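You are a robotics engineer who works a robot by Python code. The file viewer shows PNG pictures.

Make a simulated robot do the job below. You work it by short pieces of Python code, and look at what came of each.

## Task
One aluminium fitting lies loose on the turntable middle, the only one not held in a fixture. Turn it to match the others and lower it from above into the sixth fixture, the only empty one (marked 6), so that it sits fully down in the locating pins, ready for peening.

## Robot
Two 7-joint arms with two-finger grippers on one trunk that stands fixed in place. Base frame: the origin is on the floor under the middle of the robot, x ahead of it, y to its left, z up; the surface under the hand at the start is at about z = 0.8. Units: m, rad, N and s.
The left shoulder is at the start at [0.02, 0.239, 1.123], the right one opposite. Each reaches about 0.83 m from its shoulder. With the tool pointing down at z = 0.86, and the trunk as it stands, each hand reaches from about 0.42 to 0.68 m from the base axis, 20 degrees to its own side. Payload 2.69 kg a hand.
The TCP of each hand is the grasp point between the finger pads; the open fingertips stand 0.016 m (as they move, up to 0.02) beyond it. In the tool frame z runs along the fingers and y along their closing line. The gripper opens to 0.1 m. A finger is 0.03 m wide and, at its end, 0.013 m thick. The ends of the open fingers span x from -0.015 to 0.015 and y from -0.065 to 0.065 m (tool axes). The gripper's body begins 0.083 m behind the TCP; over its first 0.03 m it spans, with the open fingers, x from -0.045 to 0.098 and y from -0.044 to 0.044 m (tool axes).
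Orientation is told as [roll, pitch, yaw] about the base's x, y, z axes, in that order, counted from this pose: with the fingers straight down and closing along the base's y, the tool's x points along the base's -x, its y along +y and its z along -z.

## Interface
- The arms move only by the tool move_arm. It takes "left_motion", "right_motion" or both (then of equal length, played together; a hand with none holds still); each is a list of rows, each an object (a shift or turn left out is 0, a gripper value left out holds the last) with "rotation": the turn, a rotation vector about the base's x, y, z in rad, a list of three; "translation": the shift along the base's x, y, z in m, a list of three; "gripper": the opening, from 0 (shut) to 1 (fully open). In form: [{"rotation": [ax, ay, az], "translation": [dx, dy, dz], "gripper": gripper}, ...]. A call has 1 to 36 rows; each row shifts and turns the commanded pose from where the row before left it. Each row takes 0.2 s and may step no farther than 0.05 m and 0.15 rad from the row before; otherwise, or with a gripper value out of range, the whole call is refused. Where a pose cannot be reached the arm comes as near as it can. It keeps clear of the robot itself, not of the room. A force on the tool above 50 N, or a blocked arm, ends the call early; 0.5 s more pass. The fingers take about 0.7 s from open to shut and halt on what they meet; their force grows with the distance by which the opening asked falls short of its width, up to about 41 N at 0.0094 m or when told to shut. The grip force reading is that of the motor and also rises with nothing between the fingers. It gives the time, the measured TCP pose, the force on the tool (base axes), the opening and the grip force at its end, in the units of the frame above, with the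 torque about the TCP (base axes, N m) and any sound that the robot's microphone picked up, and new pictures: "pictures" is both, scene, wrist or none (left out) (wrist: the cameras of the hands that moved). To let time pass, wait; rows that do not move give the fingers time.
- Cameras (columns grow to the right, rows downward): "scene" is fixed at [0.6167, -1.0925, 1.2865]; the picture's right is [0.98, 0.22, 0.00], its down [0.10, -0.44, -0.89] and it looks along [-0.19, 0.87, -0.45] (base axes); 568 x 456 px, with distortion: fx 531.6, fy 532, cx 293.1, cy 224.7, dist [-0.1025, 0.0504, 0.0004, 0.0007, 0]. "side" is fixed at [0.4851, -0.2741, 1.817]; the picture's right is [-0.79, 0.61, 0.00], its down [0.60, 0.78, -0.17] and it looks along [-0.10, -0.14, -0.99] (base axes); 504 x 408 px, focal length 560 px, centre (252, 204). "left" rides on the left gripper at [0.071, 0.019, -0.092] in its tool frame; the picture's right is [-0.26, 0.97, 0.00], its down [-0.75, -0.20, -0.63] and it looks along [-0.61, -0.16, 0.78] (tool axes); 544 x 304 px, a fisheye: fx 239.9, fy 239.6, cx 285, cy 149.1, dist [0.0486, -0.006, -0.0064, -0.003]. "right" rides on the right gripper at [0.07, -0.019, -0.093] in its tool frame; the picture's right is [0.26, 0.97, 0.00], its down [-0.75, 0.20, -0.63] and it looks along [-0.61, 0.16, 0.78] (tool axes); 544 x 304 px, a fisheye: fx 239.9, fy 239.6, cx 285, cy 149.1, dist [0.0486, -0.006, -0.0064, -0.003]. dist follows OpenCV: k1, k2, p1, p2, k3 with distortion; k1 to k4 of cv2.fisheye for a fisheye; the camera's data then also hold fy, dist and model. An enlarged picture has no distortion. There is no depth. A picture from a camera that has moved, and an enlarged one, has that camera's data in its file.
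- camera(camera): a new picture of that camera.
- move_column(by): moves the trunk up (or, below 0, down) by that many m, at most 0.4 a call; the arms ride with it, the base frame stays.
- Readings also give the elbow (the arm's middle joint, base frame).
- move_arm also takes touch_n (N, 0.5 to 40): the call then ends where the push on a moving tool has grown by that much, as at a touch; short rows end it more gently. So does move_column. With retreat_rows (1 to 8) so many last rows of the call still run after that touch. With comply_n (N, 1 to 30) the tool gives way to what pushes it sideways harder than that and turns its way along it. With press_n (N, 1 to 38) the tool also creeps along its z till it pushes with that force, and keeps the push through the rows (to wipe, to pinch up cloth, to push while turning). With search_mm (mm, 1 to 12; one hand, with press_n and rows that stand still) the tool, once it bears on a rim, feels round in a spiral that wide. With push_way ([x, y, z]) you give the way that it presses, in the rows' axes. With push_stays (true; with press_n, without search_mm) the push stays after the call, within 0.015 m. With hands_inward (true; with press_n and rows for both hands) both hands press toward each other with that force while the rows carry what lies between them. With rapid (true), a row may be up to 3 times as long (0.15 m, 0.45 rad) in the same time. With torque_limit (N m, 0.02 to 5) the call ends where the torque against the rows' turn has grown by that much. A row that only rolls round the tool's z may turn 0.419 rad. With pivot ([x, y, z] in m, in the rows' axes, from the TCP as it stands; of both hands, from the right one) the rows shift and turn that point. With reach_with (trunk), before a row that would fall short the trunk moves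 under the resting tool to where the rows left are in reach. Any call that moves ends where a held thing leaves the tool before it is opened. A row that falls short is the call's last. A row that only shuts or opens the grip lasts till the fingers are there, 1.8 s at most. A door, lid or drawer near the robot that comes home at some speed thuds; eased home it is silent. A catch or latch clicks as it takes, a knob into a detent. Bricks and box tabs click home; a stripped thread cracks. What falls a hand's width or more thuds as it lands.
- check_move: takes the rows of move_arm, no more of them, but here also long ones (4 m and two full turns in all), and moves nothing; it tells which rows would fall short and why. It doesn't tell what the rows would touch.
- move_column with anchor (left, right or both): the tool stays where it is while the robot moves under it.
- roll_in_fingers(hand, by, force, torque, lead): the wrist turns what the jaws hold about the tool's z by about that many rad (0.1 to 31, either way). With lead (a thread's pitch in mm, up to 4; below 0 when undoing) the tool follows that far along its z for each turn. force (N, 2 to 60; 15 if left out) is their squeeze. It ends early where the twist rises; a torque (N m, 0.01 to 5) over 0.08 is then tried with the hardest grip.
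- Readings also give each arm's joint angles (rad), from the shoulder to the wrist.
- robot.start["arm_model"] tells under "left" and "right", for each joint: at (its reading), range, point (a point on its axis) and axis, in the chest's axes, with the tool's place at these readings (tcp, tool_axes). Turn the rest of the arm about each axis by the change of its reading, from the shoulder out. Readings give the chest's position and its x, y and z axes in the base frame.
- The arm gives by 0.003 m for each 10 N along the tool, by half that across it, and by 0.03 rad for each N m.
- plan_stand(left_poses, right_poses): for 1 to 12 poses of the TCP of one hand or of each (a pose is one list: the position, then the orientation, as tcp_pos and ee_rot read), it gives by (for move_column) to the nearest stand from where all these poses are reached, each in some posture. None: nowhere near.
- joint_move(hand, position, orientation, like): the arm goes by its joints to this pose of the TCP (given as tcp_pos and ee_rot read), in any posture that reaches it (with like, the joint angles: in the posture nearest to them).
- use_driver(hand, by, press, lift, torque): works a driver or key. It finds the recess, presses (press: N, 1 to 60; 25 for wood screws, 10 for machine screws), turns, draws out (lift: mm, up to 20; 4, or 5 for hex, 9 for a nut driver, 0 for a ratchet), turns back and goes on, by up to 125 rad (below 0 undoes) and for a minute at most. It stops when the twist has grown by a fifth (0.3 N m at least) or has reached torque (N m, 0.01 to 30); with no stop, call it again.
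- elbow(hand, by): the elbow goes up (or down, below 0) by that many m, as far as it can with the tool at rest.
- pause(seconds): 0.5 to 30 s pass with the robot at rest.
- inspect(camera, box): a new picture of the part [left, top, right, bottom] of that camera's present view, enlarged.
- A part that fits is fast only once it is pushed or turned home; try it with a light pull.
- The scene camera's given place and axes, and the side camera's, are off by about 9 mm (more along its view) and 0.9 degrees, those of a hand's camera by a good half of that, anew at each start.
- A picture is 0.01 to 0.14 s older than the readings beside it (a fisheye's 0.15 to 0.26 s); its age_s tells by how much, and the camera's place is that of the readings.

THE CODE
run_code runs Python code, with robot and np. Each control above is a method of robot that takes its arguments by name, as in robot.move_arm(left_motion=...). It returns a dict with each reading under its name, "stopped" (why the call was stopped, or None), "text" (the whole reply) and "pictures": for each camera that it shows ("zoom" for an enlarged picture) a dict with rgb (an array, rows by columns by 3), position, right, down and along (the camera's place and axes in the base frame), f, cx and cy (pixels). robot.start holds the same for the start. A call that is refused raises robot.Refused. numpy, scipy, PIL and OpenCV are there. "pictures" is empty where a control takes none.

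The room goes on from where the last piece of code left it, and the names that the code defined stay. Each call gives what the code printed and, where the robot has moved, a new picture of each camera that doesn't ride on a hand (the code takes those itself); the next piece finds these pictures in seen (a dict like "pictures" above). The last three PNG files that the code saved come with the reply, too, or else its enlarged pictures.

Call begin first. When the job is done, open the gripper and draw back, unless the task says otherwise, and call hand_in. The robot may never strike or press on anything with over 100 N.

Request:
begin()

```text
The code runs in /workdir/runs/start0.
t: 0.0
left_tcp_pos: [0.3606, -0.0647, 1.1138]
left_ee_rot: [0.001, 0.0, 0.001]
left_contact_force: [-0.2, 0.2, -0.2]
left_ft_torque: [-0.02, 0.01, -0.02]
left_gripper_width: 0.1003
left_grip_force: 0.1
left_joint angles: [2.15, 0.059, 1.559, 1.555, 2.131, 1.602, -1.639]
left_elbow: [0.2885, 0.2293, 1.2995]
right_tcp_pos: [0.2825, -0.406, 1.1068]
right_ee_rot: [0.004, 0.012, -0.001]
right_contact_force: [0.6, -0.4, 1.2]
right_ft_torque: [0.05, 0.03, 0.02]
right_gripper_width: 0.1001
right_grip_force: 0.1
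right_joint angles: [3.0, -0.188, -0.773, 2.129, 0.276, -1.056, -0.901]
right_elbow: [0.0824, -0.1965, 1.4372]
trunk travel left (down, up): [-0.35, 0.34]
chest position: [0.0194, 0.0, 1.1231]
chest axes: [[0.9999, 0.0005, -0.0172], [-0.0005, 1.0, 0.0], [0.0172, 0.0, 0.9999]]
at 0 s; pictures: scene, side
```

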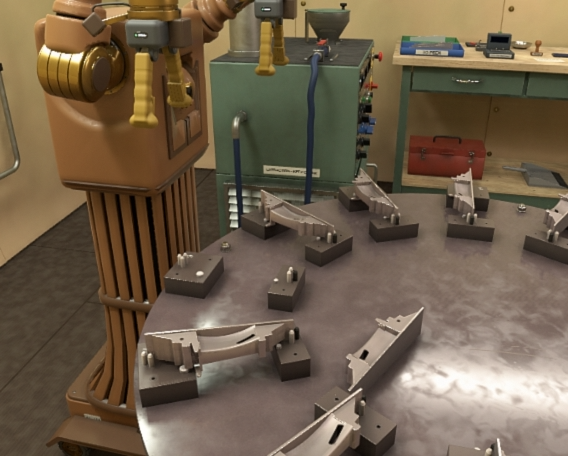

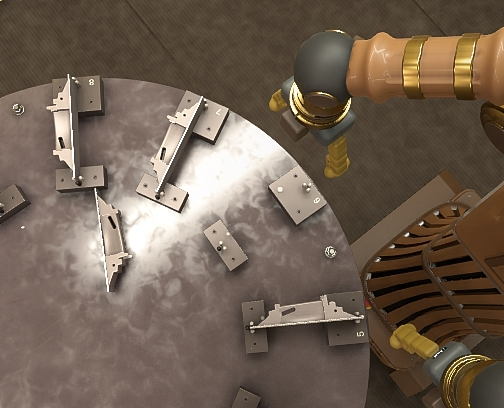

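```python
import numpy as np, json
from PIL import Image
print(robot.start.keys())
for k,v in robot.start['pictures'].items():
    print(k,{a:b for a,b in v.items() if a!='rgb'})
print(robot.start['arm_model'])
r=robot.inspect(camera='side',box=[60,160,180,310]); Image.fromarray(r['pictures']['zoom']['rgb']).save('a.png')
print({a:b for a,b in r['pictures']['zoom'].items() if a!='rgb'}, r['pictures']['zoom']['rgb'].shape)
r=robot.inspect(camera='side',box=[190,150,340,290]); Image.fromarray(r['pictures']['zoom']['rgb']).save('b.png')
r=robot.inspect(camera='side',box=[230,270,380,370]); Image.fromarray(r['pictures']['zoom']['rgb']).save('c.png')
```

```text
dict_keys(['stopped', 'text', 't', 'left_tcp_pos', 'left_ee_rot', 'left_contact_force', 'left_ft_torque', 'left_gripper_width', 'left_grip_force', 'left_joint angles', 'left_elbow', 'right_tcp_pos', 'right_ee_rot', 'right_contact_force', 'right_ft_torque', 'right_gripper_width', 'right_grip_force', 'right_joint angles', 'right_elbow', 'trunk travel left (down, up)', 'chest position', 'chest axes', 'pictures', 'arm_model'])
scene {'position': array([ 0.6167, -1.0925,  1.2865]), 'right': array([0.976 , 0.2177, 0.    ]), 'down': array([ 0.0973, -0.4363, -0.8945]), 'along': array([-0.1947,  0.8731, -0.447 ]), 'f': 531.6, 'cx': 293.1, 'cy': 224.7, 'fy': 532.0, 'dist': array([-0.1025,  0.0504,  0.0004,  0.0007,  0.    ]), 'model': 'radial', 'age_s': 0.066}
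right {'position': array([ 0.2139, -0.4242,  1.2013]), 'right': array([-0.2576,  0.9662,  0.0053]), 'down': array([0.7586, 0.1988, 0.6205]), 'along': array([ 0.5986,  0.1639, -0.7841]), 'f': 239.9, 'cx': 285.0, 'cy': 149.1, 'fy': 239.6, 'dist': array([ 0.0486, -0.006 , -0.0064, -0.003 ]), 'model': 'fisheye', 'age_s': 0.167}
left {'position': array([ 0.2871, -0.0471,  1.2053]), 'right': array([0.2564, 0.9665, 0.0012]), 'down': array([ 0.751 , -0.2   ,  0.6293]), 'along': array([ 0.6086, -0.1604, -0.7772]), 'f': 239.9, 'cx': 285.0, 'cy': 149.1, 'fy': 239.6, 'dist': array([ 0.0486, -0.006 , -0.0064, -0.003 ]), 'model': 'fisheye', 'age_s': 0.188}
side {'position': array([ 0.4851, -0.2741,  1.817 ]), 'right': array([-0.7934,  0.6087,  0.    ]), 'down': array([ 0.5998,  0.7818, -0.1704]), 'along': array([-0.1037, -0.1352, -0.9854]), 'f': 560.5, 'cx': 252.0, 'cy': 204.0, 'age_s': 0.051}
{'left': {'at': [2.15007, 0.05934, 1.55875, 1.55579, 2.13175, 1.60256, -1.63869], 'range': [[-1.15192, 2.96706], [-0.40143, 2.56563], [-2.56563, 2.56563], [0.03491, 2.51327], [-2.86234, 2.86234], [-2.00713, 2.00713], [-3.00197, 3.00197]], 'point': [[0.0007, 0.1698, 0.0004], [0.0007, 0.2389, 0.0004], [0.0805, 0.2446, 0.0547], [0.2686, 0.2285, 0.1819], [0.2995, 0.1357, 0.2015], [0.3133, -0.0661, 0.2079], [0.3151, -0.066, 0.1529]], 'axis': [[0.0, -1.0, 0.0], [-0.5617, 0.0, 0.8274], [-0.8259, -0.0593, -0.5607], [0.561, 0.012, -0.8277], [-0.0681, 0.9972, -0.0317], [0.997, 0.0692, 0.0341], [-0.034, -0.0024, 0.9994]], 'slides': [False, False, False, False, False, False, False], 'tcp': [0.3202, -0.0656, 0.003], 'tool_axes': [[-0.9994, -0.0014, -0.034], [-0.0015, 1.0, 0.0023], [0.034, 0.0024, -0.9994]]}, 'right': {'at': [3.0004, -0.1885, -0.77266, 2.12948, 0.27524, -1.05627, -0.90042], 'range': [[-1.15192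, 2.96706], [-0.40143, 2.56563], [-2.56563, 2.56563], [0.03491, 2.51327], [-2.86234, 2.86234], [-2.00713, 2.00713], [-3.00197, 3.00197]], 'point': [[0.0007, -0.1697, 0.0004], [0.0007, -0.2388, 0.0005], [0.0124, -0.2206, 0.0947], [0.0613, -0.1986, 0.3159], [0.1283, -0.2695, 0.2952], [0.24, -0.4073, 0.1977], [0.2412, -0.4071, 0.1427]], 'axis': [[0.0, -1.0, 0.0], [0.9923, 0.0, -0.1236], [0.1214, 0.1874, 0.9747], [0.6761, 0.7033, -0.2195], [0.5518, -0.6808, -0.4817], [-0.7834, -0.6212, -0.0194], [0.0226, 0.0028, -0.9997]], 'slides': [False, False, False, False, False, False, False], 'tcp': [0.2446, -0.4067, -0.0073], 'tool_axes': [[-0.9997, 0.0, -0.0226], [-0.0001, 1.0, 0.0028], [0.0226, 0.0028, -0.9997]]}}
{'position': array([ 0.4851, -0.2741,  1.817 ]), 'right': array([-0.7934,  0.6087,  0.    ]), 'down': array([ 0.5998,  0.7818, -0.1704]), 'along': array([-0.1037, -0.1352, -0.9854]), 'f': 1524.5, 'cx': 611.0, 'cy': 119.7, 'age_s': 0.051} (408, 504, 3)
at 0 s; pictures: a.png, b.png, c.png
```

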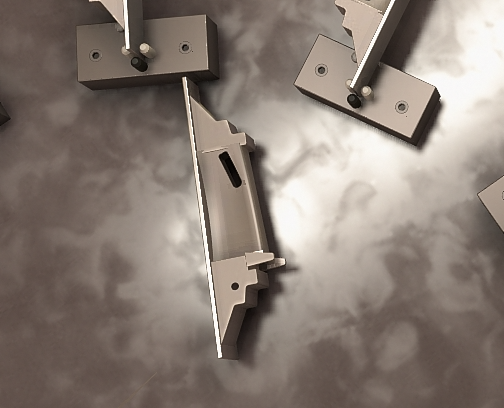

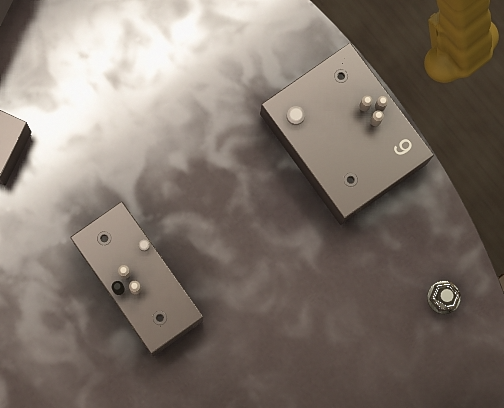

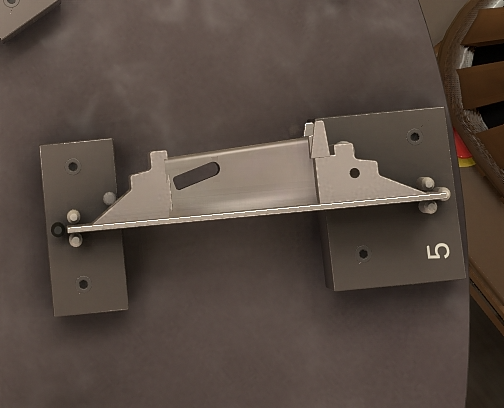

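```python
def zoom(cam,box,name):
    r=robot.inspect(camera=cam,box=box); p=r['pictures']['zoom']; Image.fromarray(p['rgb']).save(name); return p
z1=zoom('scene',[130,295,330,415],'a.png')
z2=zoom('scene',[155,230,315,320],'b.png')
z3=zoom('scene',[320,295,450,405],'c.png')
```

```text
at 0 s; pictures: a.png, b.png, c.png
```

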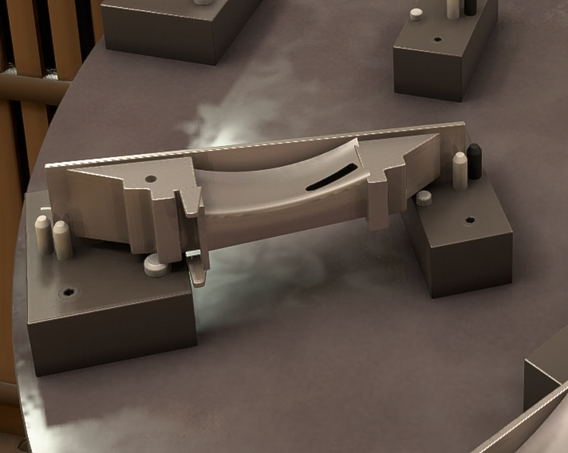

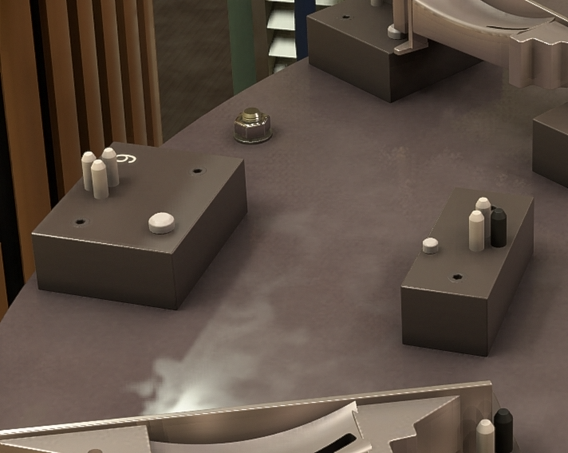

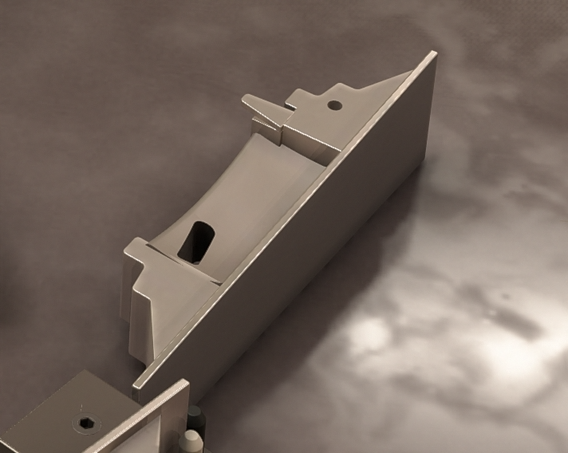

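```python
import cv2
from scipy.spatial.transform import Rotation as Rot
np.set_printoptions(precision=4,suppress=True)
def ray(p,u,v):
    K=np.array([[p['f'],0,p['cx']],[0,p.get('fy',p['f']),p['cy']],[0,0,1.]])
    m=p.get('model')
    pt=np.array([[[u,v]]],float)
    if m=='fisheye': x,y=cv2.fisheye.undistortPoints(pt,K,np.array(p['dist'],float))[0,0]
    elif m=='radial': x,y=cv2.undistortPoints(pt,K,np.array(p['dist'],float))[0,0]
    else: x,y=(u-p['cx'])/K[0,0],(v-p['cy'])/K[1,1]
    d=np.array(p['along'])+x*np.array(p['right'])+y*np.array(p['down'])
    return np.array(p['position']),d/np.linalg.norm(d)
def onz(p,u,v,z):
    o,d=ray(p,u,v); return o+d*(z-o[2])/d[2]
def tri(*obs):
    A=np.zeros((3,3));b=np.zeros(3);rs=[]
    for p,u,v in obs:
        o,d=ray(p,u,v);M=np.eye(3)-np.outer(d,d);A+=M;b+=M@o;rs.append((M,o))
    X=np.linalg.solve(A,b)
    return X,[round(float(np.linalg.norm(M@(X-o))),4) for M,o in rs]
def proj(p,X):
    X=np.atleast_2d(X)-p['position']
    c=np.stack([X@p['right'],X@p['down'],X@p['along']],1)
    K=np.array([[p['f'],0,p['cx']],[0,p.get('fy',p['f']),p['cy']],[0,0,1.]])
    m=p.get('model')
    if m=='fisheye': return cv2.fisheye.projectPoints(c[None],np.zeros(3),np.zeros(3),K,np.array(p['dist'],float))[0][0]
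    if m=='radial': return cv2.projectPoints(c,np.zeros(3),np.zeros(3),K,np.array(p['dist'],float))[0][:,0]
    return np.stack([K[0,0]*c[:,0]/c[:,2]+K[0,2],K[1,1]*c[:,1]/c[:,2]+K[1,2]],1)
s1=zoom('side',[60,160,180,310],'t.png'); s2=zoom('side',[190,150,340,290],'t.png'); s3=zoom('side',[230,270,380,370],'t.png')
print('loose slot end',tri((s1,184,78),(z3,136,386)))
print('loose hole end',tri((s1,221,357),(z3,434,52)))
print('loose hole',tri((s1,235,286),(z3,335,105)))
print('black pin',tri((s2,117,288),(z2,499,212)))
print('pin a',tri((s2,123,270),(z2,476,213)))
print('pin b',tri((s2,134,287),(z2,484,201)))
print('pin c',tri((s2,366,100),(z2,99,163)))
print('pin d',tri((s2,383,100),(z2,88,155)))
print('pin e',tri((s2,378,116),(z2,109,151)))
print('button',tri((s2,295,115),(z2,162,219)))
print('button2',tri((s2,144,245),(z2,430,242)))
print('corner',tri((s2,261,106),(z2,173,253)))
import os; os.remove('t.png')
for c in ['right','left']:
    Image.fromarray(robot.start['pictures'][c]['rgb']).save(c+'.png')
```

```text
loose slot end (array([ 0.5833, -0.6066,  0.8219]), [0.0054, 0.0054])
loose hole end (array([ 0.6671, -0.4377,  0.8393]), [0.0041, 0.0041])
loose hole (array([ 0.6345, -0.4701,  0.8344]), [0.0046, 0.0046])
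black pin (array([ 0.4696, -0.382 ,  0.8404]), [0.0073, 0.0073])
pin a (array([ 0.4603, -0.3882,  0.8424]), [0.0072, 0.0072])
pin b (array([ 0.4612, -0.3761,  0.8417]), [0.0072, 0.0072])
pin c (array([ 0.2783, -0.3829,  0.8413]), [0.0093, 0.0093])
pin d (array([ 0.27  , -0.3767,  0.8411]), [0.0093, 0.0093])
pin e (array([ 0.2784, -0.3707,  0.8411]), [0.0095, 0.0095])
button (array([ 0.3165, -0.4033,  0.8281]), [0.009, 0.009])
button2 (array([ 0.4405, -0.3945,  0.828 ]), [0.0075, 0.0075])
corner (array([ 0.3287, -0.4214,  0.8226]), [0.0092, 0.0092])
at 0 s; pictures: right.png, left.png
```

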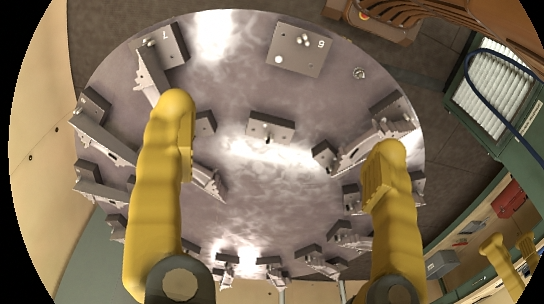

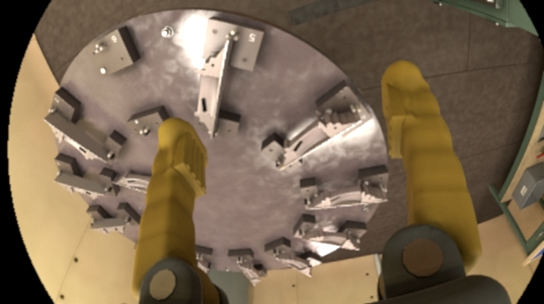

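```python
R0=np.diag([-1.,1,-1])
def Rtool(rpy): return Rot.from_euler('xyz',rpy).as_matrix()@R0
def rpy_of(R): return Rot.from_matrix(R@R0.T).as_euler('xyz')
for yaw in [-117,63]:
  for lean in [0,5,10,15,20,25]:
    # lean about plate axis so fingers point outward
    a=np.array([np.cos(np.radians(63)),np.sin(np.radians(63)),0])
    R=Rot.from_rotvec(-a*np.radians(lean)).as_matrix()@Rtool([0,0,np.radians(yaw)])
    try:
        r=robot.plan_stand(right_poses=[[0.625,-0.522,0.845]+list(rpy_of(R))])
        print(yaw,lean,R[:,2],r['text'][:200])
    except robot.Refused as e: print(e)
for yaw in [0,180]:
    print(robot.plan_stand(right_poses=[[0.37,-0.38,0.87,0,0,np.radians(yaw)]])['text'])
```

```text
-117 0 [ 0.  0. -1.] by: None
-117 5 [ 0.0777 -0.0396 -0.9962] by: None
-117 10 [ 0.1547 -0.0788 -0.9848] by: None
-117 15 [ 0.2306 -0.1175 -0.9659] by: None
-117 20 [ 0.3047 -0.1553 -0.9397] by: None
-117 25 [ 0.3766 -0.1919 -0.9063] by: -0.1
63 0 [ 0.  0. -1.] by: None
63 5 [ 0.0777 -0.0396 -0.9962] by: None
63 10 [ 0.1547 -0.0788 -0.9848] by: None
63 15 [ 0.2306 -0.1175 -0.9659] by: None
63 20 [ 0.3047 -0.1553 -0.9397] by: None
63 25 [ 0.3766 -0.1919 -0.9063] by: -0.1
by: 0.0
by: 0.0
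at 0 s; pictures: scene, side
```

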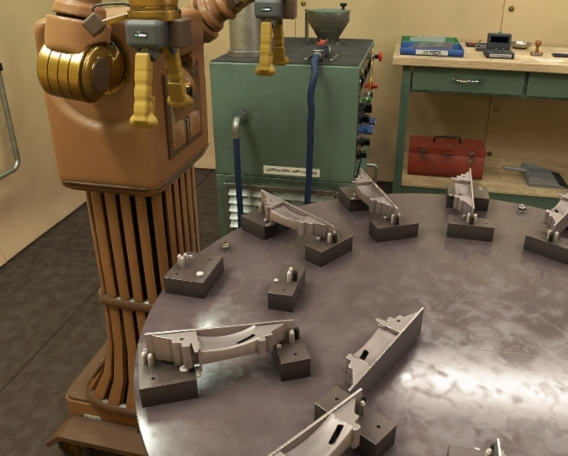

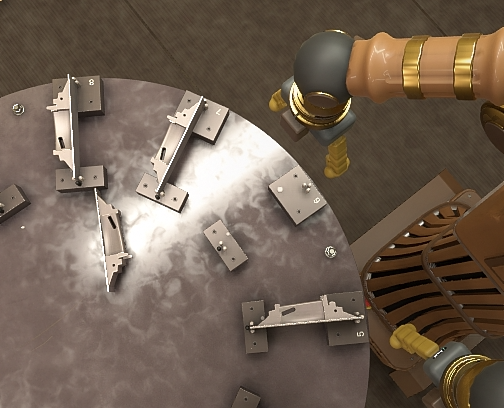

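```python
last=robot.start
def state(r=None):
    r=r or last
    return np.array(r['right_tcp_pos']),Rtool(r['right_ee_rot'])
def mkrows(p0,Ra,p1,Rb,step=0.04,rstep=0.12,grip=None,nmin=1):
    dp=np.array(p1)-p0; rv=Rot.from_matrix(Rb@Ra.T).as_rotvec()
    n=max(nmin,int(np.ceil(np.linalg.norm(dp)/step)),int(np.ceil(np.linalg.norm(rv)/rstep)))
    rows=[{'translation':(dp/n).tolist(),'rotation':(rv/n).tolist()} for i in range(n)]
    if grip is not None:
        for w in rows: w['gripper']=grip
    return rows
def show(r):
    print('t',r['t'],'stop',r['stopped'],'pos',np.array(r['right_tcp_pos']),'rpy',np.degrees(r['right_ee_rot']).round(2),'F',r['right_contact_force'],'T',r['right_ft_torque'],'w',r['right_gripper_width'],'gf',r['right_grip_force'])
    print('   q',r['right_joint angles'],'elbow',r['right_elbow'],'chest',r['chest position'])
def mv(rows,**k):
    global last
    last=robot.move_arm(right_motion=rows,**k); show(last); return last
def goto(p1,Rb,step=0.04,rstep=0.12,grip=None,nmin=1,check=True,**k):
    p0,Ra=state(); rows=mkrows(p0,Ra,p1,Rb,step,rstep,grip,nmin)
    assert len(rows)<=36
    if check:
        c=robot.check_move(right_motion=rows); 
        if 'short' in c['text']: print('CHECK:',c['text'][:600])
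    return mv(rows,**k)
V={}
def snap(name,save=True):
    r=robot.camera(camera='right'); p=r['pictures']['right']; p['state']=state(); V[name]=p
    if save: Image.fromarray(p['rgb']).resize((1088,608),Image.LANCZOS).save(name+'.png')
    return p
def wz(name,box,save=True):
    r=robot.inspect(camera='right',box=[int(round(b)) for b in box]); p=r['pictures']['zoom']; p['state']=state(); V[name]=p
    if save: Image.fromarray(p['rgb']).save(name+'.png')
    return p
p0,Ra=state()
rows=mkrows(p0,Ra,[0.40,-0.42,0.97],Rtool([0,0,0]))
print(robot.check_move(right_motion=rows)['text'])
r=mv(rows)
print(r['text'])
snap('v1')
```

```text
every row is in reach
t 2.5 stop None pos [ 0.3981 -0.4179  0.969 ] rpy [ 0.   -0.17  0.11] F [0.1, -0.1, -0.8] T [0.0, 0.0, 0.0] w 0.1001 gf 0.0
   q [2.573, 0.026, -0.572, 1.925, 0.433, -0.74, -0.833] elbow [0.2134, -0.2649, 1.377] chest [0.0204, 0.0004, 1.1209]
t: 2.5
left_tcp_pos: [0.3593, -0.0646, 1.1137]
left_ee_rot: [0.003, 0.002, 0.001]
left_contact_force: [-0.6, 0.9, -0.5]
left_ft_torque: [0.0, -0.02, 0.0]
left_gripper_width: 0.1003
left_grip_force: 0.0
left_joint angles: [2.15, 0.063, 1.559, 1.559, 2.133, 1.604, -1.639]
left_elbow: [0.2885, 0.2293, 1.2995]
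right_tcp_pos: [0.3981, -0.4179, 0.969]
right_ee_rot: [0.0, -0.003, 0.002]
right_contact_force: [0.1, -0.1, -0.8]
right_ft_torque: [0.0, 0.0, 0.0]
right_gripper_width: 0.1001
right_grip_force: 0.0
right_joint angles: [2.573, 0.026, -0.572, 1.925, 0.433, -0.74, -0.833]
right_elbow: [0.2134, -0.2649, 1.377]
right joints allow a turn about the tool's z of: [2.618, -3.316]
trunk travel left (down, up): [-0.35, 0.34]
chest position: [0.0204, 0.0004, 1.1209]
chest axes: [[0.9999, 0.0003, -0.0171], [-0.0003, 1.0, 0.0], [0.0171, 0.0, 0.9999]]
at 2 s; pictures: scene, side, v1.png
```

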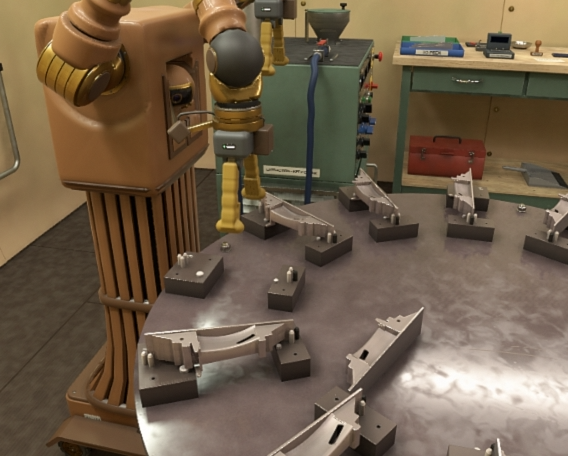

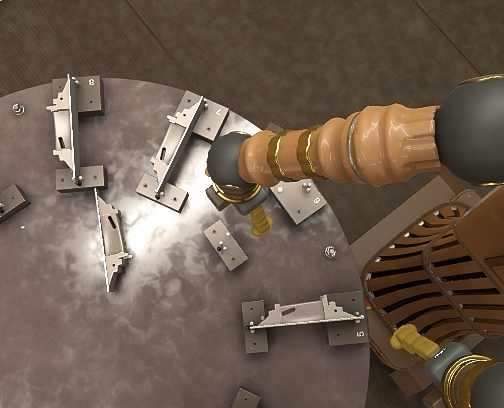

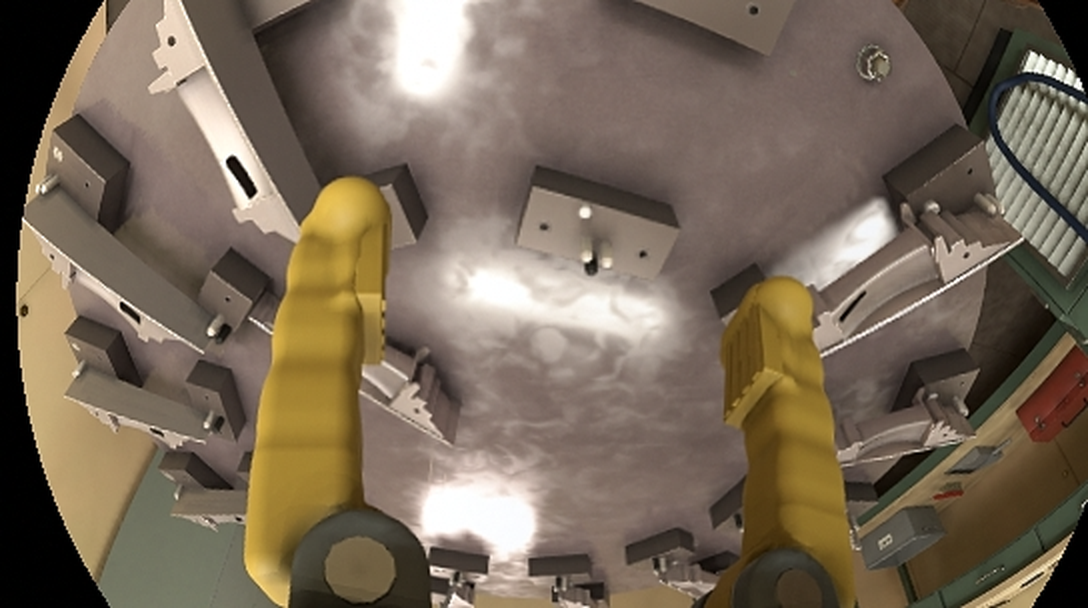

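```python
def at(X,half,name,save=True):
    p=robot.camera(camera='right')['pictures']['right']
    u,v=proj(p,X)[0]
    hw=half; hh=half*304/544
    u=min(max(u,hw),544-hw); v=min(max(v,hh),304-hh)
    return wz(name,[u-hw,v-hh,u+hw,v+hh],save)
IN=np.array([0.465,-0.38,0.835]); OUT=np.array([0.285,-0.378,0.835])
at(IN,60,'in1')
goto([0.30,-0.40,0.93],Rtool([0,0,0]))
at(IN,60,'in2'); at(OUT,90,'out2')
```

```text
t 3.7 stop None pos [ 0.3009 -0.4006  0.9314] rpy [0.   0.34 0.06] F [-0.1, 0.3, -0.1] T [-0.01, 0.01, 0.01] w 0.1001 gf 0.1
   q [2.688, 0.089, -0.581, 2.3, 0.442, -0.436, -0.967] elbow [0.1819, -0.2836, 1.402] chest [0.0207, 0.0004, 1.1207]
at 4 s; pictures: scene, side, in1.png, in2.png, out2.png
```

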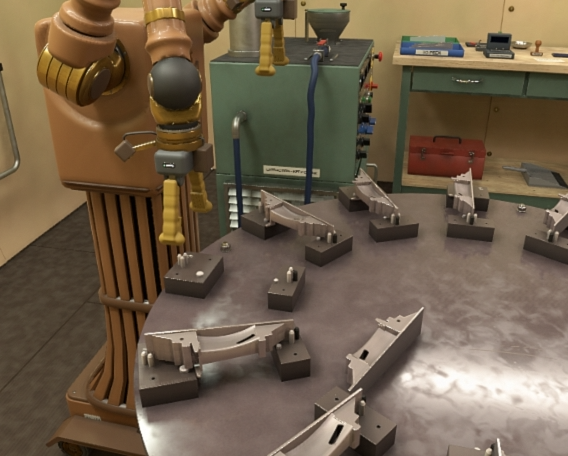

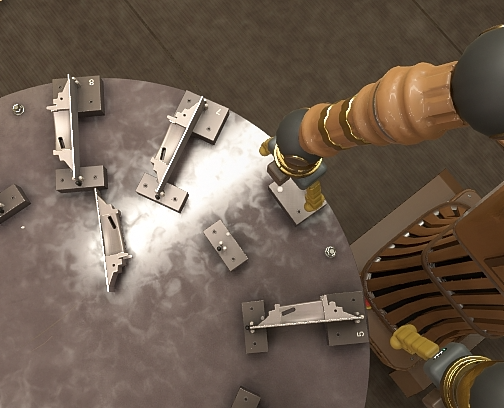

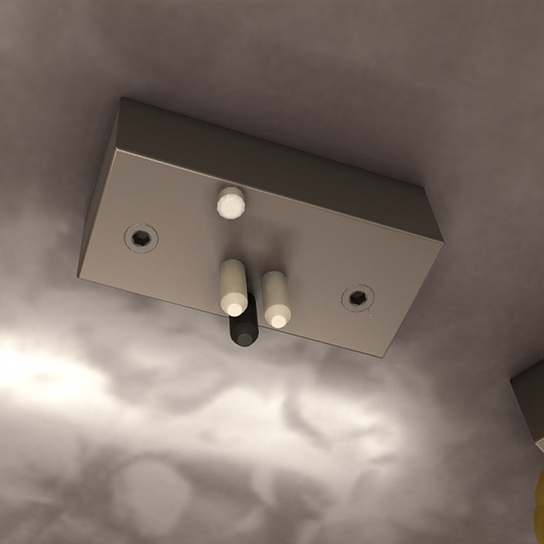

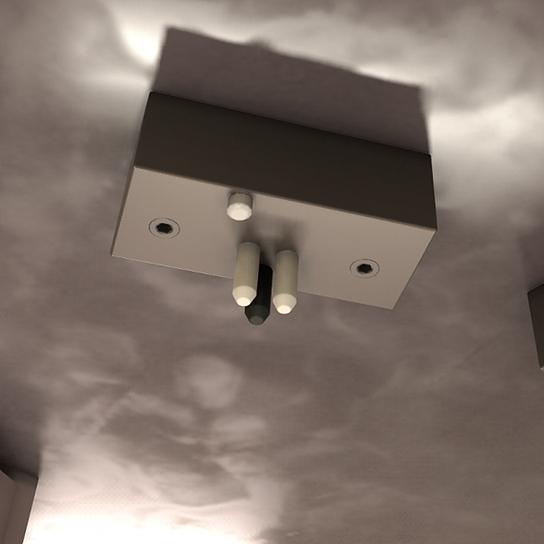

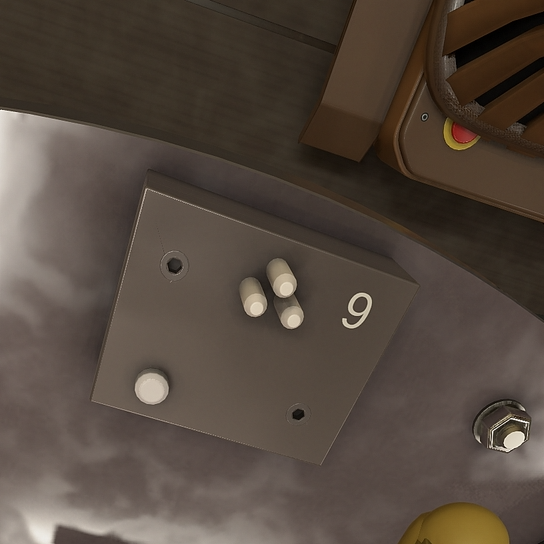

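```python
goto([0.38,-0.36,0.95],Rtool([0,0,np.radians(-90)]))
at(IN,60,'in3'); at(OUT,70,'out3'); snap('v3')
```

```text
t 7.2 stop None pos [ 0.3814 -0.3602  0.9489] rpy [  0.06  -0.11 -90.01] F [0.2, -0.3, -0.1] T [0.0, -0.02, 0.01] w 0.1001 gf 0.0
   q [2.51, -0.206, -0.583, 2.089, 0.782, -0.726, 0.543] elbow [0.2284, -0.1868, 1.366] chest [0.0194, -0.0012, 1.1227]
at 7 s; pictures: scene, side, in3.png, out3.png, v3.png
```

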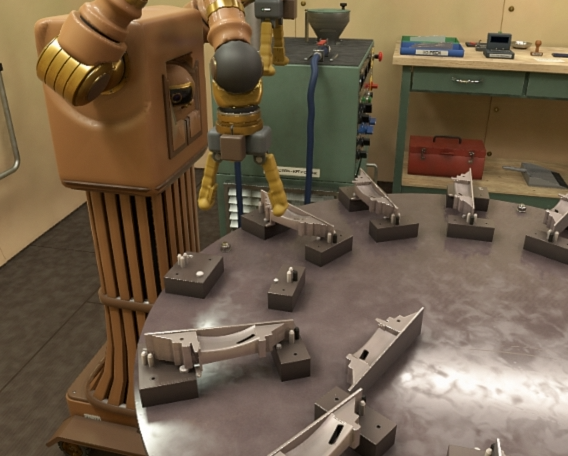

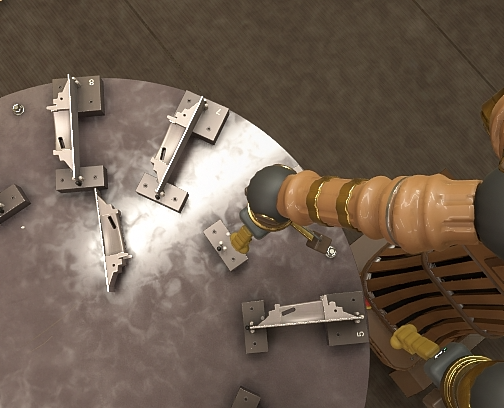

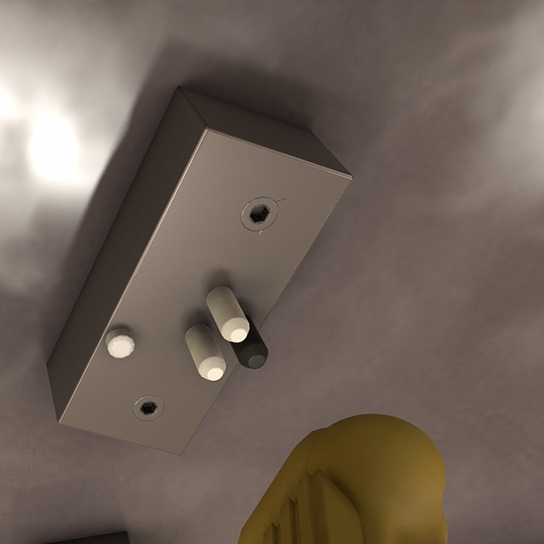

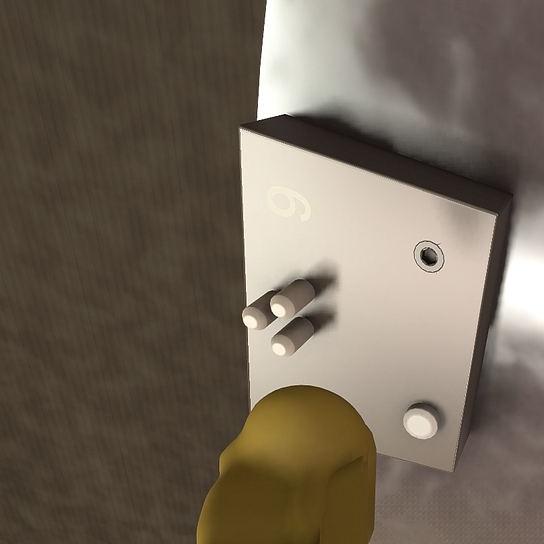

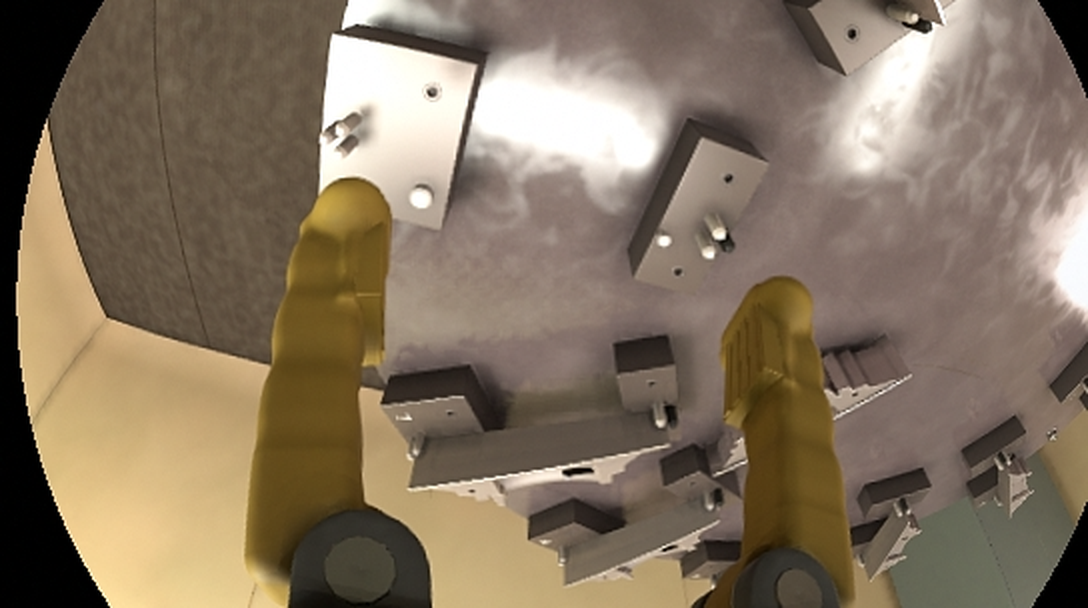

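```python
wz('n7a',[190,175,350,265])
goto([0.42,-0.37,0.95],Rtool([0,0,np.radians(-165)]))
at(IN,70,'in4'); at(OUT,55,'out4')
```

```text
t 10.1 stop None pos [ 0.4186 -0.3716  0.9502] rpy [  -0.23   -0.11 -165.01] F [-0.6, 0.2, -0.1] T [0.02, 0.01, 0.04] w 0.1001 gf 0.0
   q [2.403, -0.223, -0.653, 1.923, 0.815, -0.85, 1.873] elbow [0.2496, -0.1871, 1.3439] chest [0.0192, -0.0012, 1.1222]
at 10 s; pictures: scene, side, n7a.png, in4.png, out4.png
```

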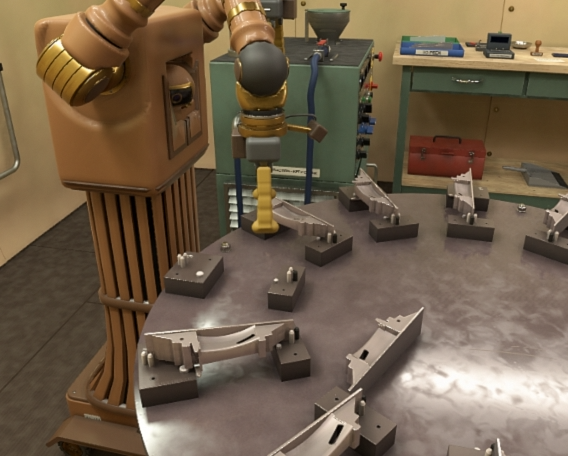

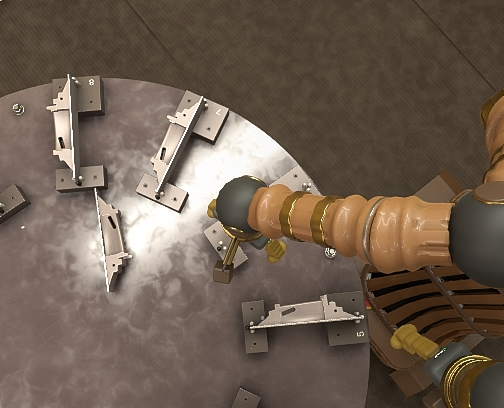

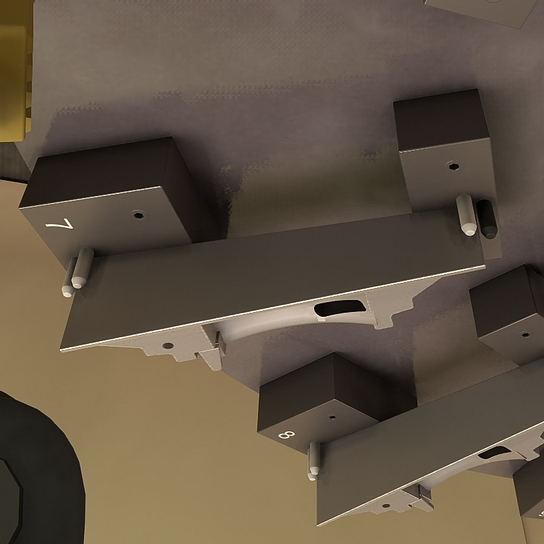

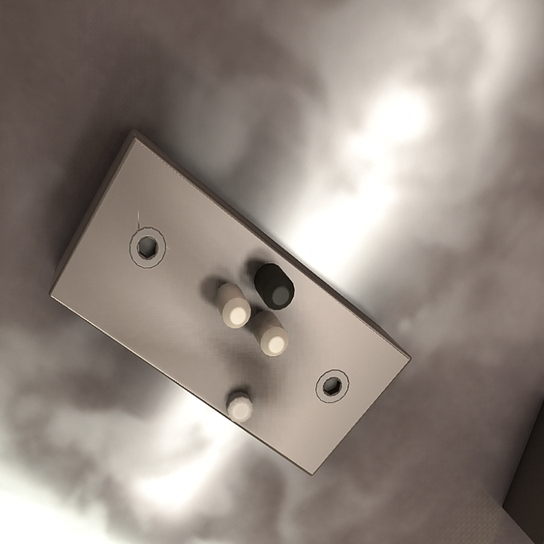

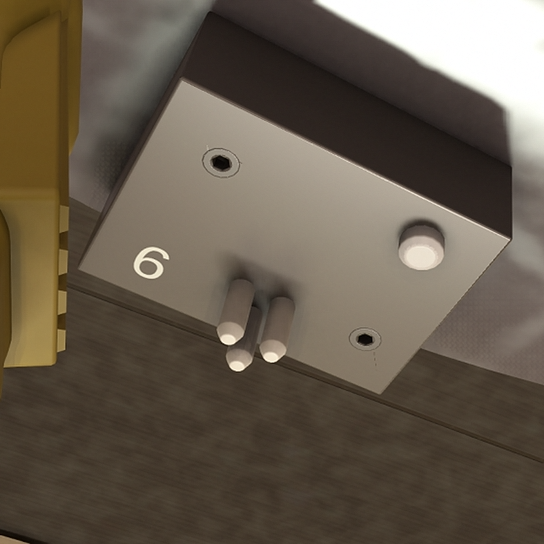

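```python
from scipy.optimize import least_squares
OBS={
'ia':{'in1':(234,309),'in2':(243,301),'in3':(215,373),'in4':(276,344)},
'ib':{'in1':(278,321),'in2':(284,309),'in3':(238,334),'in4':(237,315)},
'ik':{'in1':(245,339),'in2':(256,320),'in3':(256,361),'in4':(281,294)},
'ibut':{'in1':(230,205),'in2':(239,212),'in3':(120,346),'in4':(239,408)},
'is1':{'in1':(141,238),'in2':(164,228),'in3':(148,408),'in4':(332,386)},
'is2':{'in1':(357,298),'in2':(365,268),'in3':(259,214),'in4':(148,247)},
'ic1':{'in1':(117,149),'in2':(135,167),'in3':(58,422),'in4':(312,474)},
'ic2':{'in1':(443,241),'in2':(437,230),'in3':(207,129),'in4':(51,294)},
'ic3':{'in1':(383,357),'in2':(393,309),'in3':(352,177),'in4':(136,137)},
'ic4':{'in1':(78,276),'in2':(111,256),'in3':(181,454),'in4':(410,359)},
'ibase':{'in1':(424,187),'in2':(431,155),'in3':(180,86)},
'oa':{'out2':(256,309),'out3':(278,349),'out4':(271,357)},
'ob':{'out2':(293,321),'out3':(277,310),'out4':(229,339)},
'oe':{'out2':(286,288),'out3':(250,321),'out4':(236,366)},
'obut':{'out2':(151,388),'out3':(419,424),'out4':(421,255)},
'os1':{'out2':(174,265),'out4':(365,339)},
'os2':{'out2':(298,414),'out3':(429,256),'out4':(221,163)},
'oc1':{'out2':(321,464),'out3':(497,214),'out4':(182,79)},
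'oc2':{'out2':(91,401),'out3':(453,471),'out4':(511,239)},
'oc3':{'out2':(418,285),'out3':(240,128),'out4':(79,268)},
'oc4':{'out2':(146,189),'out4':(380,393)},
}
def corr(p,h=None):
    h=HE if h is None else h
    _,Rt=p['state']; dR=Rt@Rot.from_rotvec(h[3:6]).as_matrix()@Rt.T
    q=dict(p); q['position']=p['position']+Rt@h[:3]
    for k in ['right','down','along']: q[k]=dR@p[k]
    return q
def ba(OBS):
    names=list(OBS)
    X0=[tri(*[(V[v],*uv) for v,uv in OBS[n].items()])[0] for n in names]
    def res(x):
        h=x[:6]; out=[]; C={}
        for i,n in enumerate(names):
            for v,uv in OBS[n].items():
                if v not in C: C[v]=corr(V[v],h)
                out+=list(proj(C[v],x[6+3*i:9+3*i])[0]-uv)
        return np.r_[out,h[:3]/0.005,h[3:]/0.01]
    s=least_squares(res,np.r_[np.zeros(6),np.ravel(X0)],x_scale=0.001)
    print('rms',np.sqrt(np.mean(s.fun**2)),'max',np.abs(s.fun).max(),'he',s.x[:6])
    cov=np.linalg.inv(s.jac.T@s.jac); print('sd',np.sqrt(np.diag(cov))[:9])
    return s.x[:6],{n:s.x[6+3*i:9+3*i] for i,n in enumerate(names)}
HE,P=ba(OBS)
for n in P: print(n,P[n])
for n in ['in1','in2','in3','in4']:
    p=V[n];t,Rt=p['state'];print(Rt.T@(p['position']-t),p['f'])
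```

```text
rms 1.0663727067974458 max 3.4505442893797067 he [ 0.0066 -0.0019 -0.0078 -0.0012  0.0074  0.0006]
sd [0.0003 0.0005 0.0048 0.0019 0.0011 0.0014 0.0002 0.0002 0.0049]
ia [ 0.4607 -0.3903  0.8544]
ib [ 0.4612 -0.3785  0.8545]
ik [ 0.4698 -0.3849  0.8533]
ibut [ 0.4404 -0.3965  0.84  ]
is1 [ 0.4572 -0.4156  0.8363]
is2 [ 0.4605 -0.3551  0.836 ]
ic1 [ 0.4346 -0.4269  0.836 ]
ic2 [ 0.439  -0.3394  0.8355]
ic3 [ 0.4778 -0.3412  0.8355]
ic4 [ 0.4731 -0.429   0.8362]
ibase [ 0.4385 -0.3392  0.8058]
oa [ 0.276  -0.3806  0.8556]
ob [ 0.2765 -0.3691  0.8554]
oe [ 0.2685 -0.3743  0.8555]
obut [ 0.3142 -0.4027  0.8413]
os1 [ 0.2752 -0.4049  0.8366]
os2 [ 0.3127 -0.3493  0.8367]
oc1 [ 0.3305 -0.3331  0.8362]
oc2 [ 0.3264 -0.4216  0.8364]
oc3 [ 0.2618 -0.3299  0.8364]
oc4 [ 0.2575 -0.4179  0.8368]
[ 0.0714 -0.0182 -0.0958] 1043.3
[ 0.0701 -0.0172 -0.0933] 1022.7
[ 0.0697 -0.0206 -0.0936] 934.9
[ 0.0702 -0.02   -0.0935] 778.7
at 10 s; pictures: none, as the robot has not moved
```

```python
def Rl(yaw,lean=0,leandir=-25):
    a=np.array([-np.sin(np.radians(leandir)),np.cos(np.radians(leandir)),0])
    return Rot.from_rotvec(-a*np.radians(lean)).as_matrix()@Rtool([0,0,np.radians(yaw)])
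goto([0.50,-0.45,0.96],Rl(-100))
goto([0.57,-0.49,0.95],Rl(-27,15))
LO=np.array([0.625,-0.522,0.84])
snap('v5'); at(LO,130,'lo5')
```

```text
t 12.7 stop None pos [ 0.5001 -0.4496  0.9604] rpy [  -0.23    0.06 -100.32] F [-0.4, 0.5, 0.2] T [-0.01, -0.03, -0.01] w 0.1001 gf 0.0
   q [2.313, 0.12, -0.541, 1.419, 0.398, -0.962, 1.056] elbow [0.2717, -0.2933, 1.3212] chest [0.0193, -0.0012, 1.1222]
t 16.0 stop None pos [ 0.5701 -0.4911  0.9508] rpy [  1.03 -14.95 -26.76] F [-0.9, 0.3, 0.6] T [0.03, -0.03, -0.04] w 0.1001 gf 0.1
   q [2.293, 0.353, -0.281, 1.264, 0.012, -0.702, 0.009] elbow [0.2631, -0.357, 1.2988] chest [0.0194, -0.0013, 1.1222]
at 16 s; pictures: scene, side, v5.png, lo5.png
```

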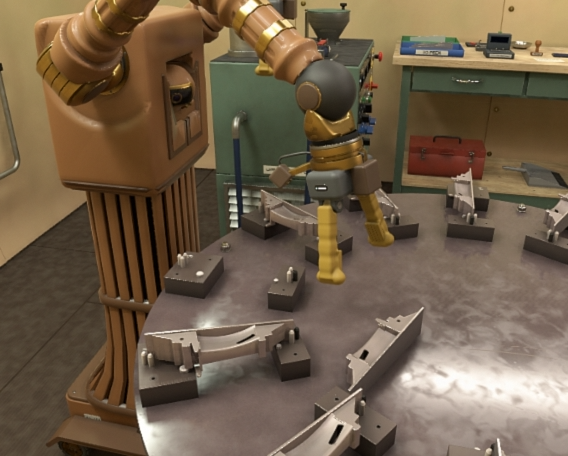

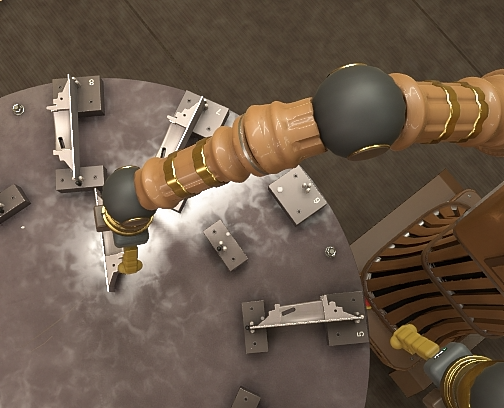

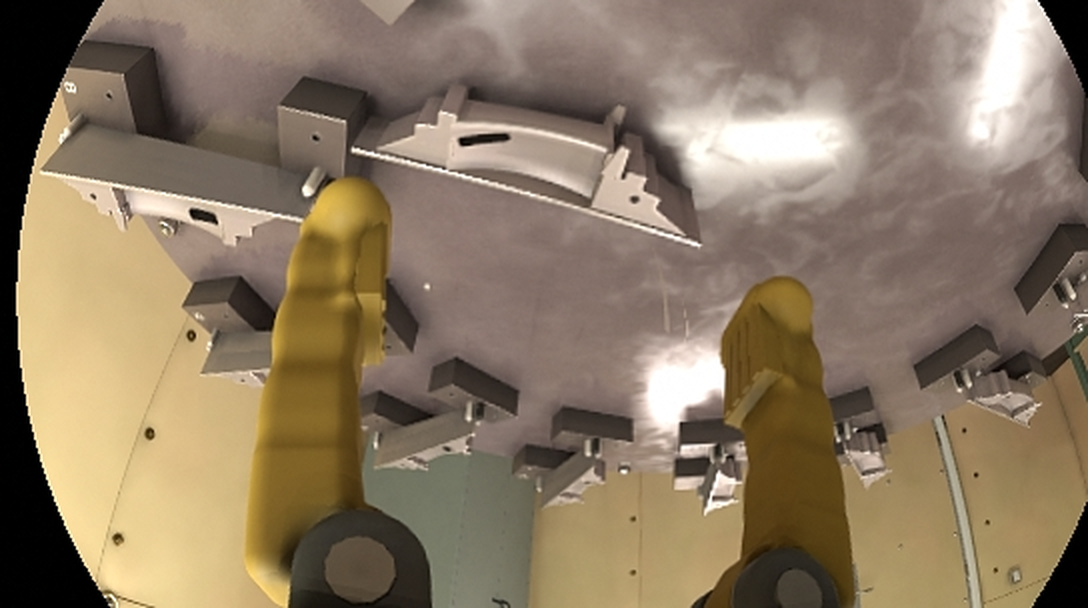

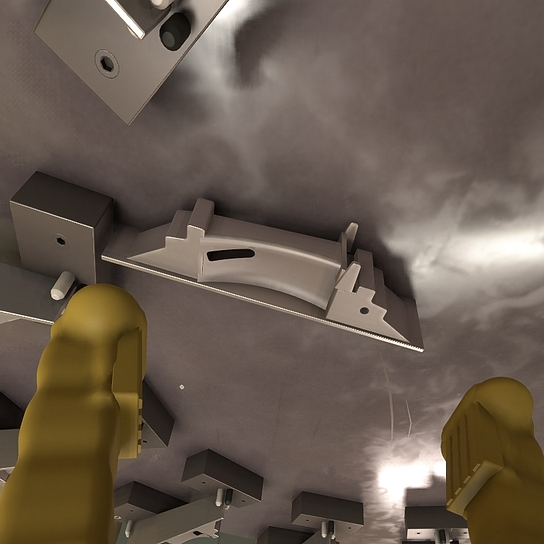

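```python
wz('lo5a',[165,25,275,115]); wz('lo5b',[260,40,365,135]); wz('lo5c',[165,20,365,140])
```

```text
at 16 s; pictures: lo5a.png, lo5b.png, lo5c.png
```

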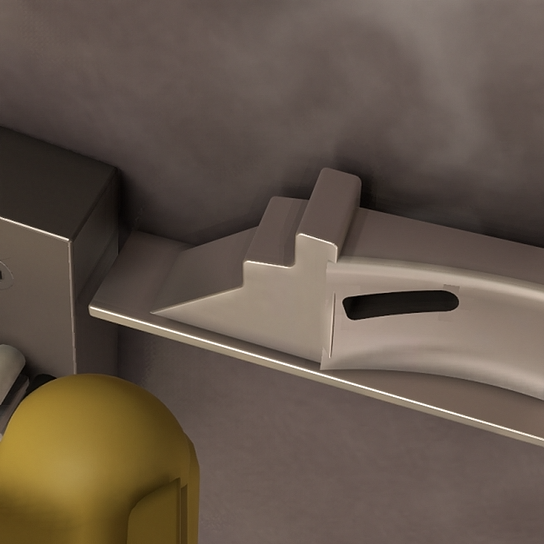

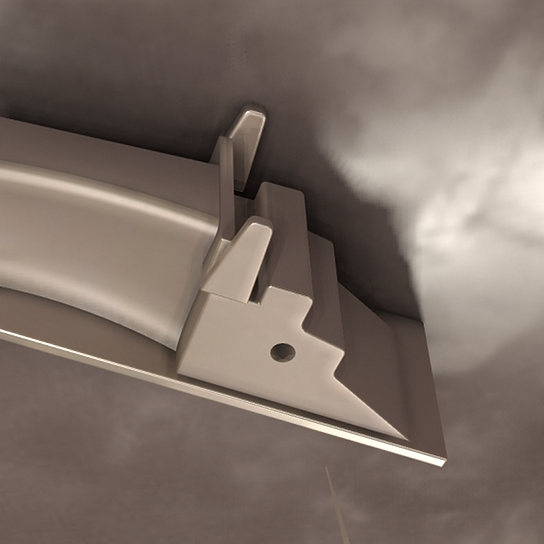

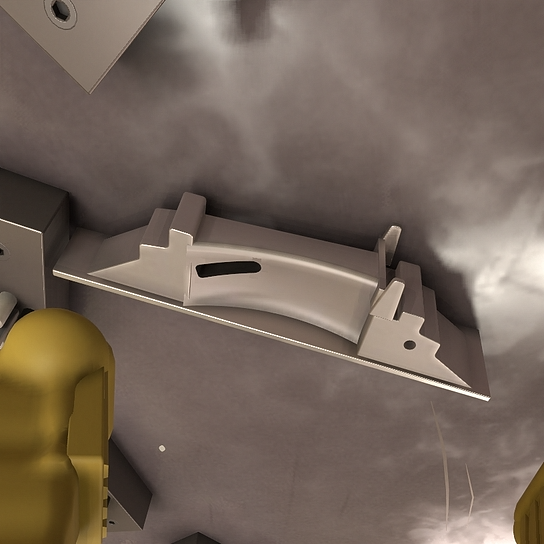

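```python
goto([0.615,-0.505,0.94],Rl(-117,20))
snap('v6'); at([0.655,-0.47,0.84],75,'lo6b'); at([0.595,-0.575,0.83],55,'lo6a')
```

```text
t 19.4 stop None pos [ 0.6137 -0.5031  0.9381] rpy [  19.71    0.4  -117.  ] F [0.2, -0.6, -0.7] T [-0.02, -0.01, 0.02] w 0.1001 gf 0.1
   q [2.094, 0.206, -0.517, 1.072, 0.503, -0.731, 1.342] elbow [0.3044, -0.3194, 1.2562] chest [0.0193, -0.0012, 1.1222]
at 19 s; pictures: scene, side, v6.png, lo6b.png, lo6a.png
```

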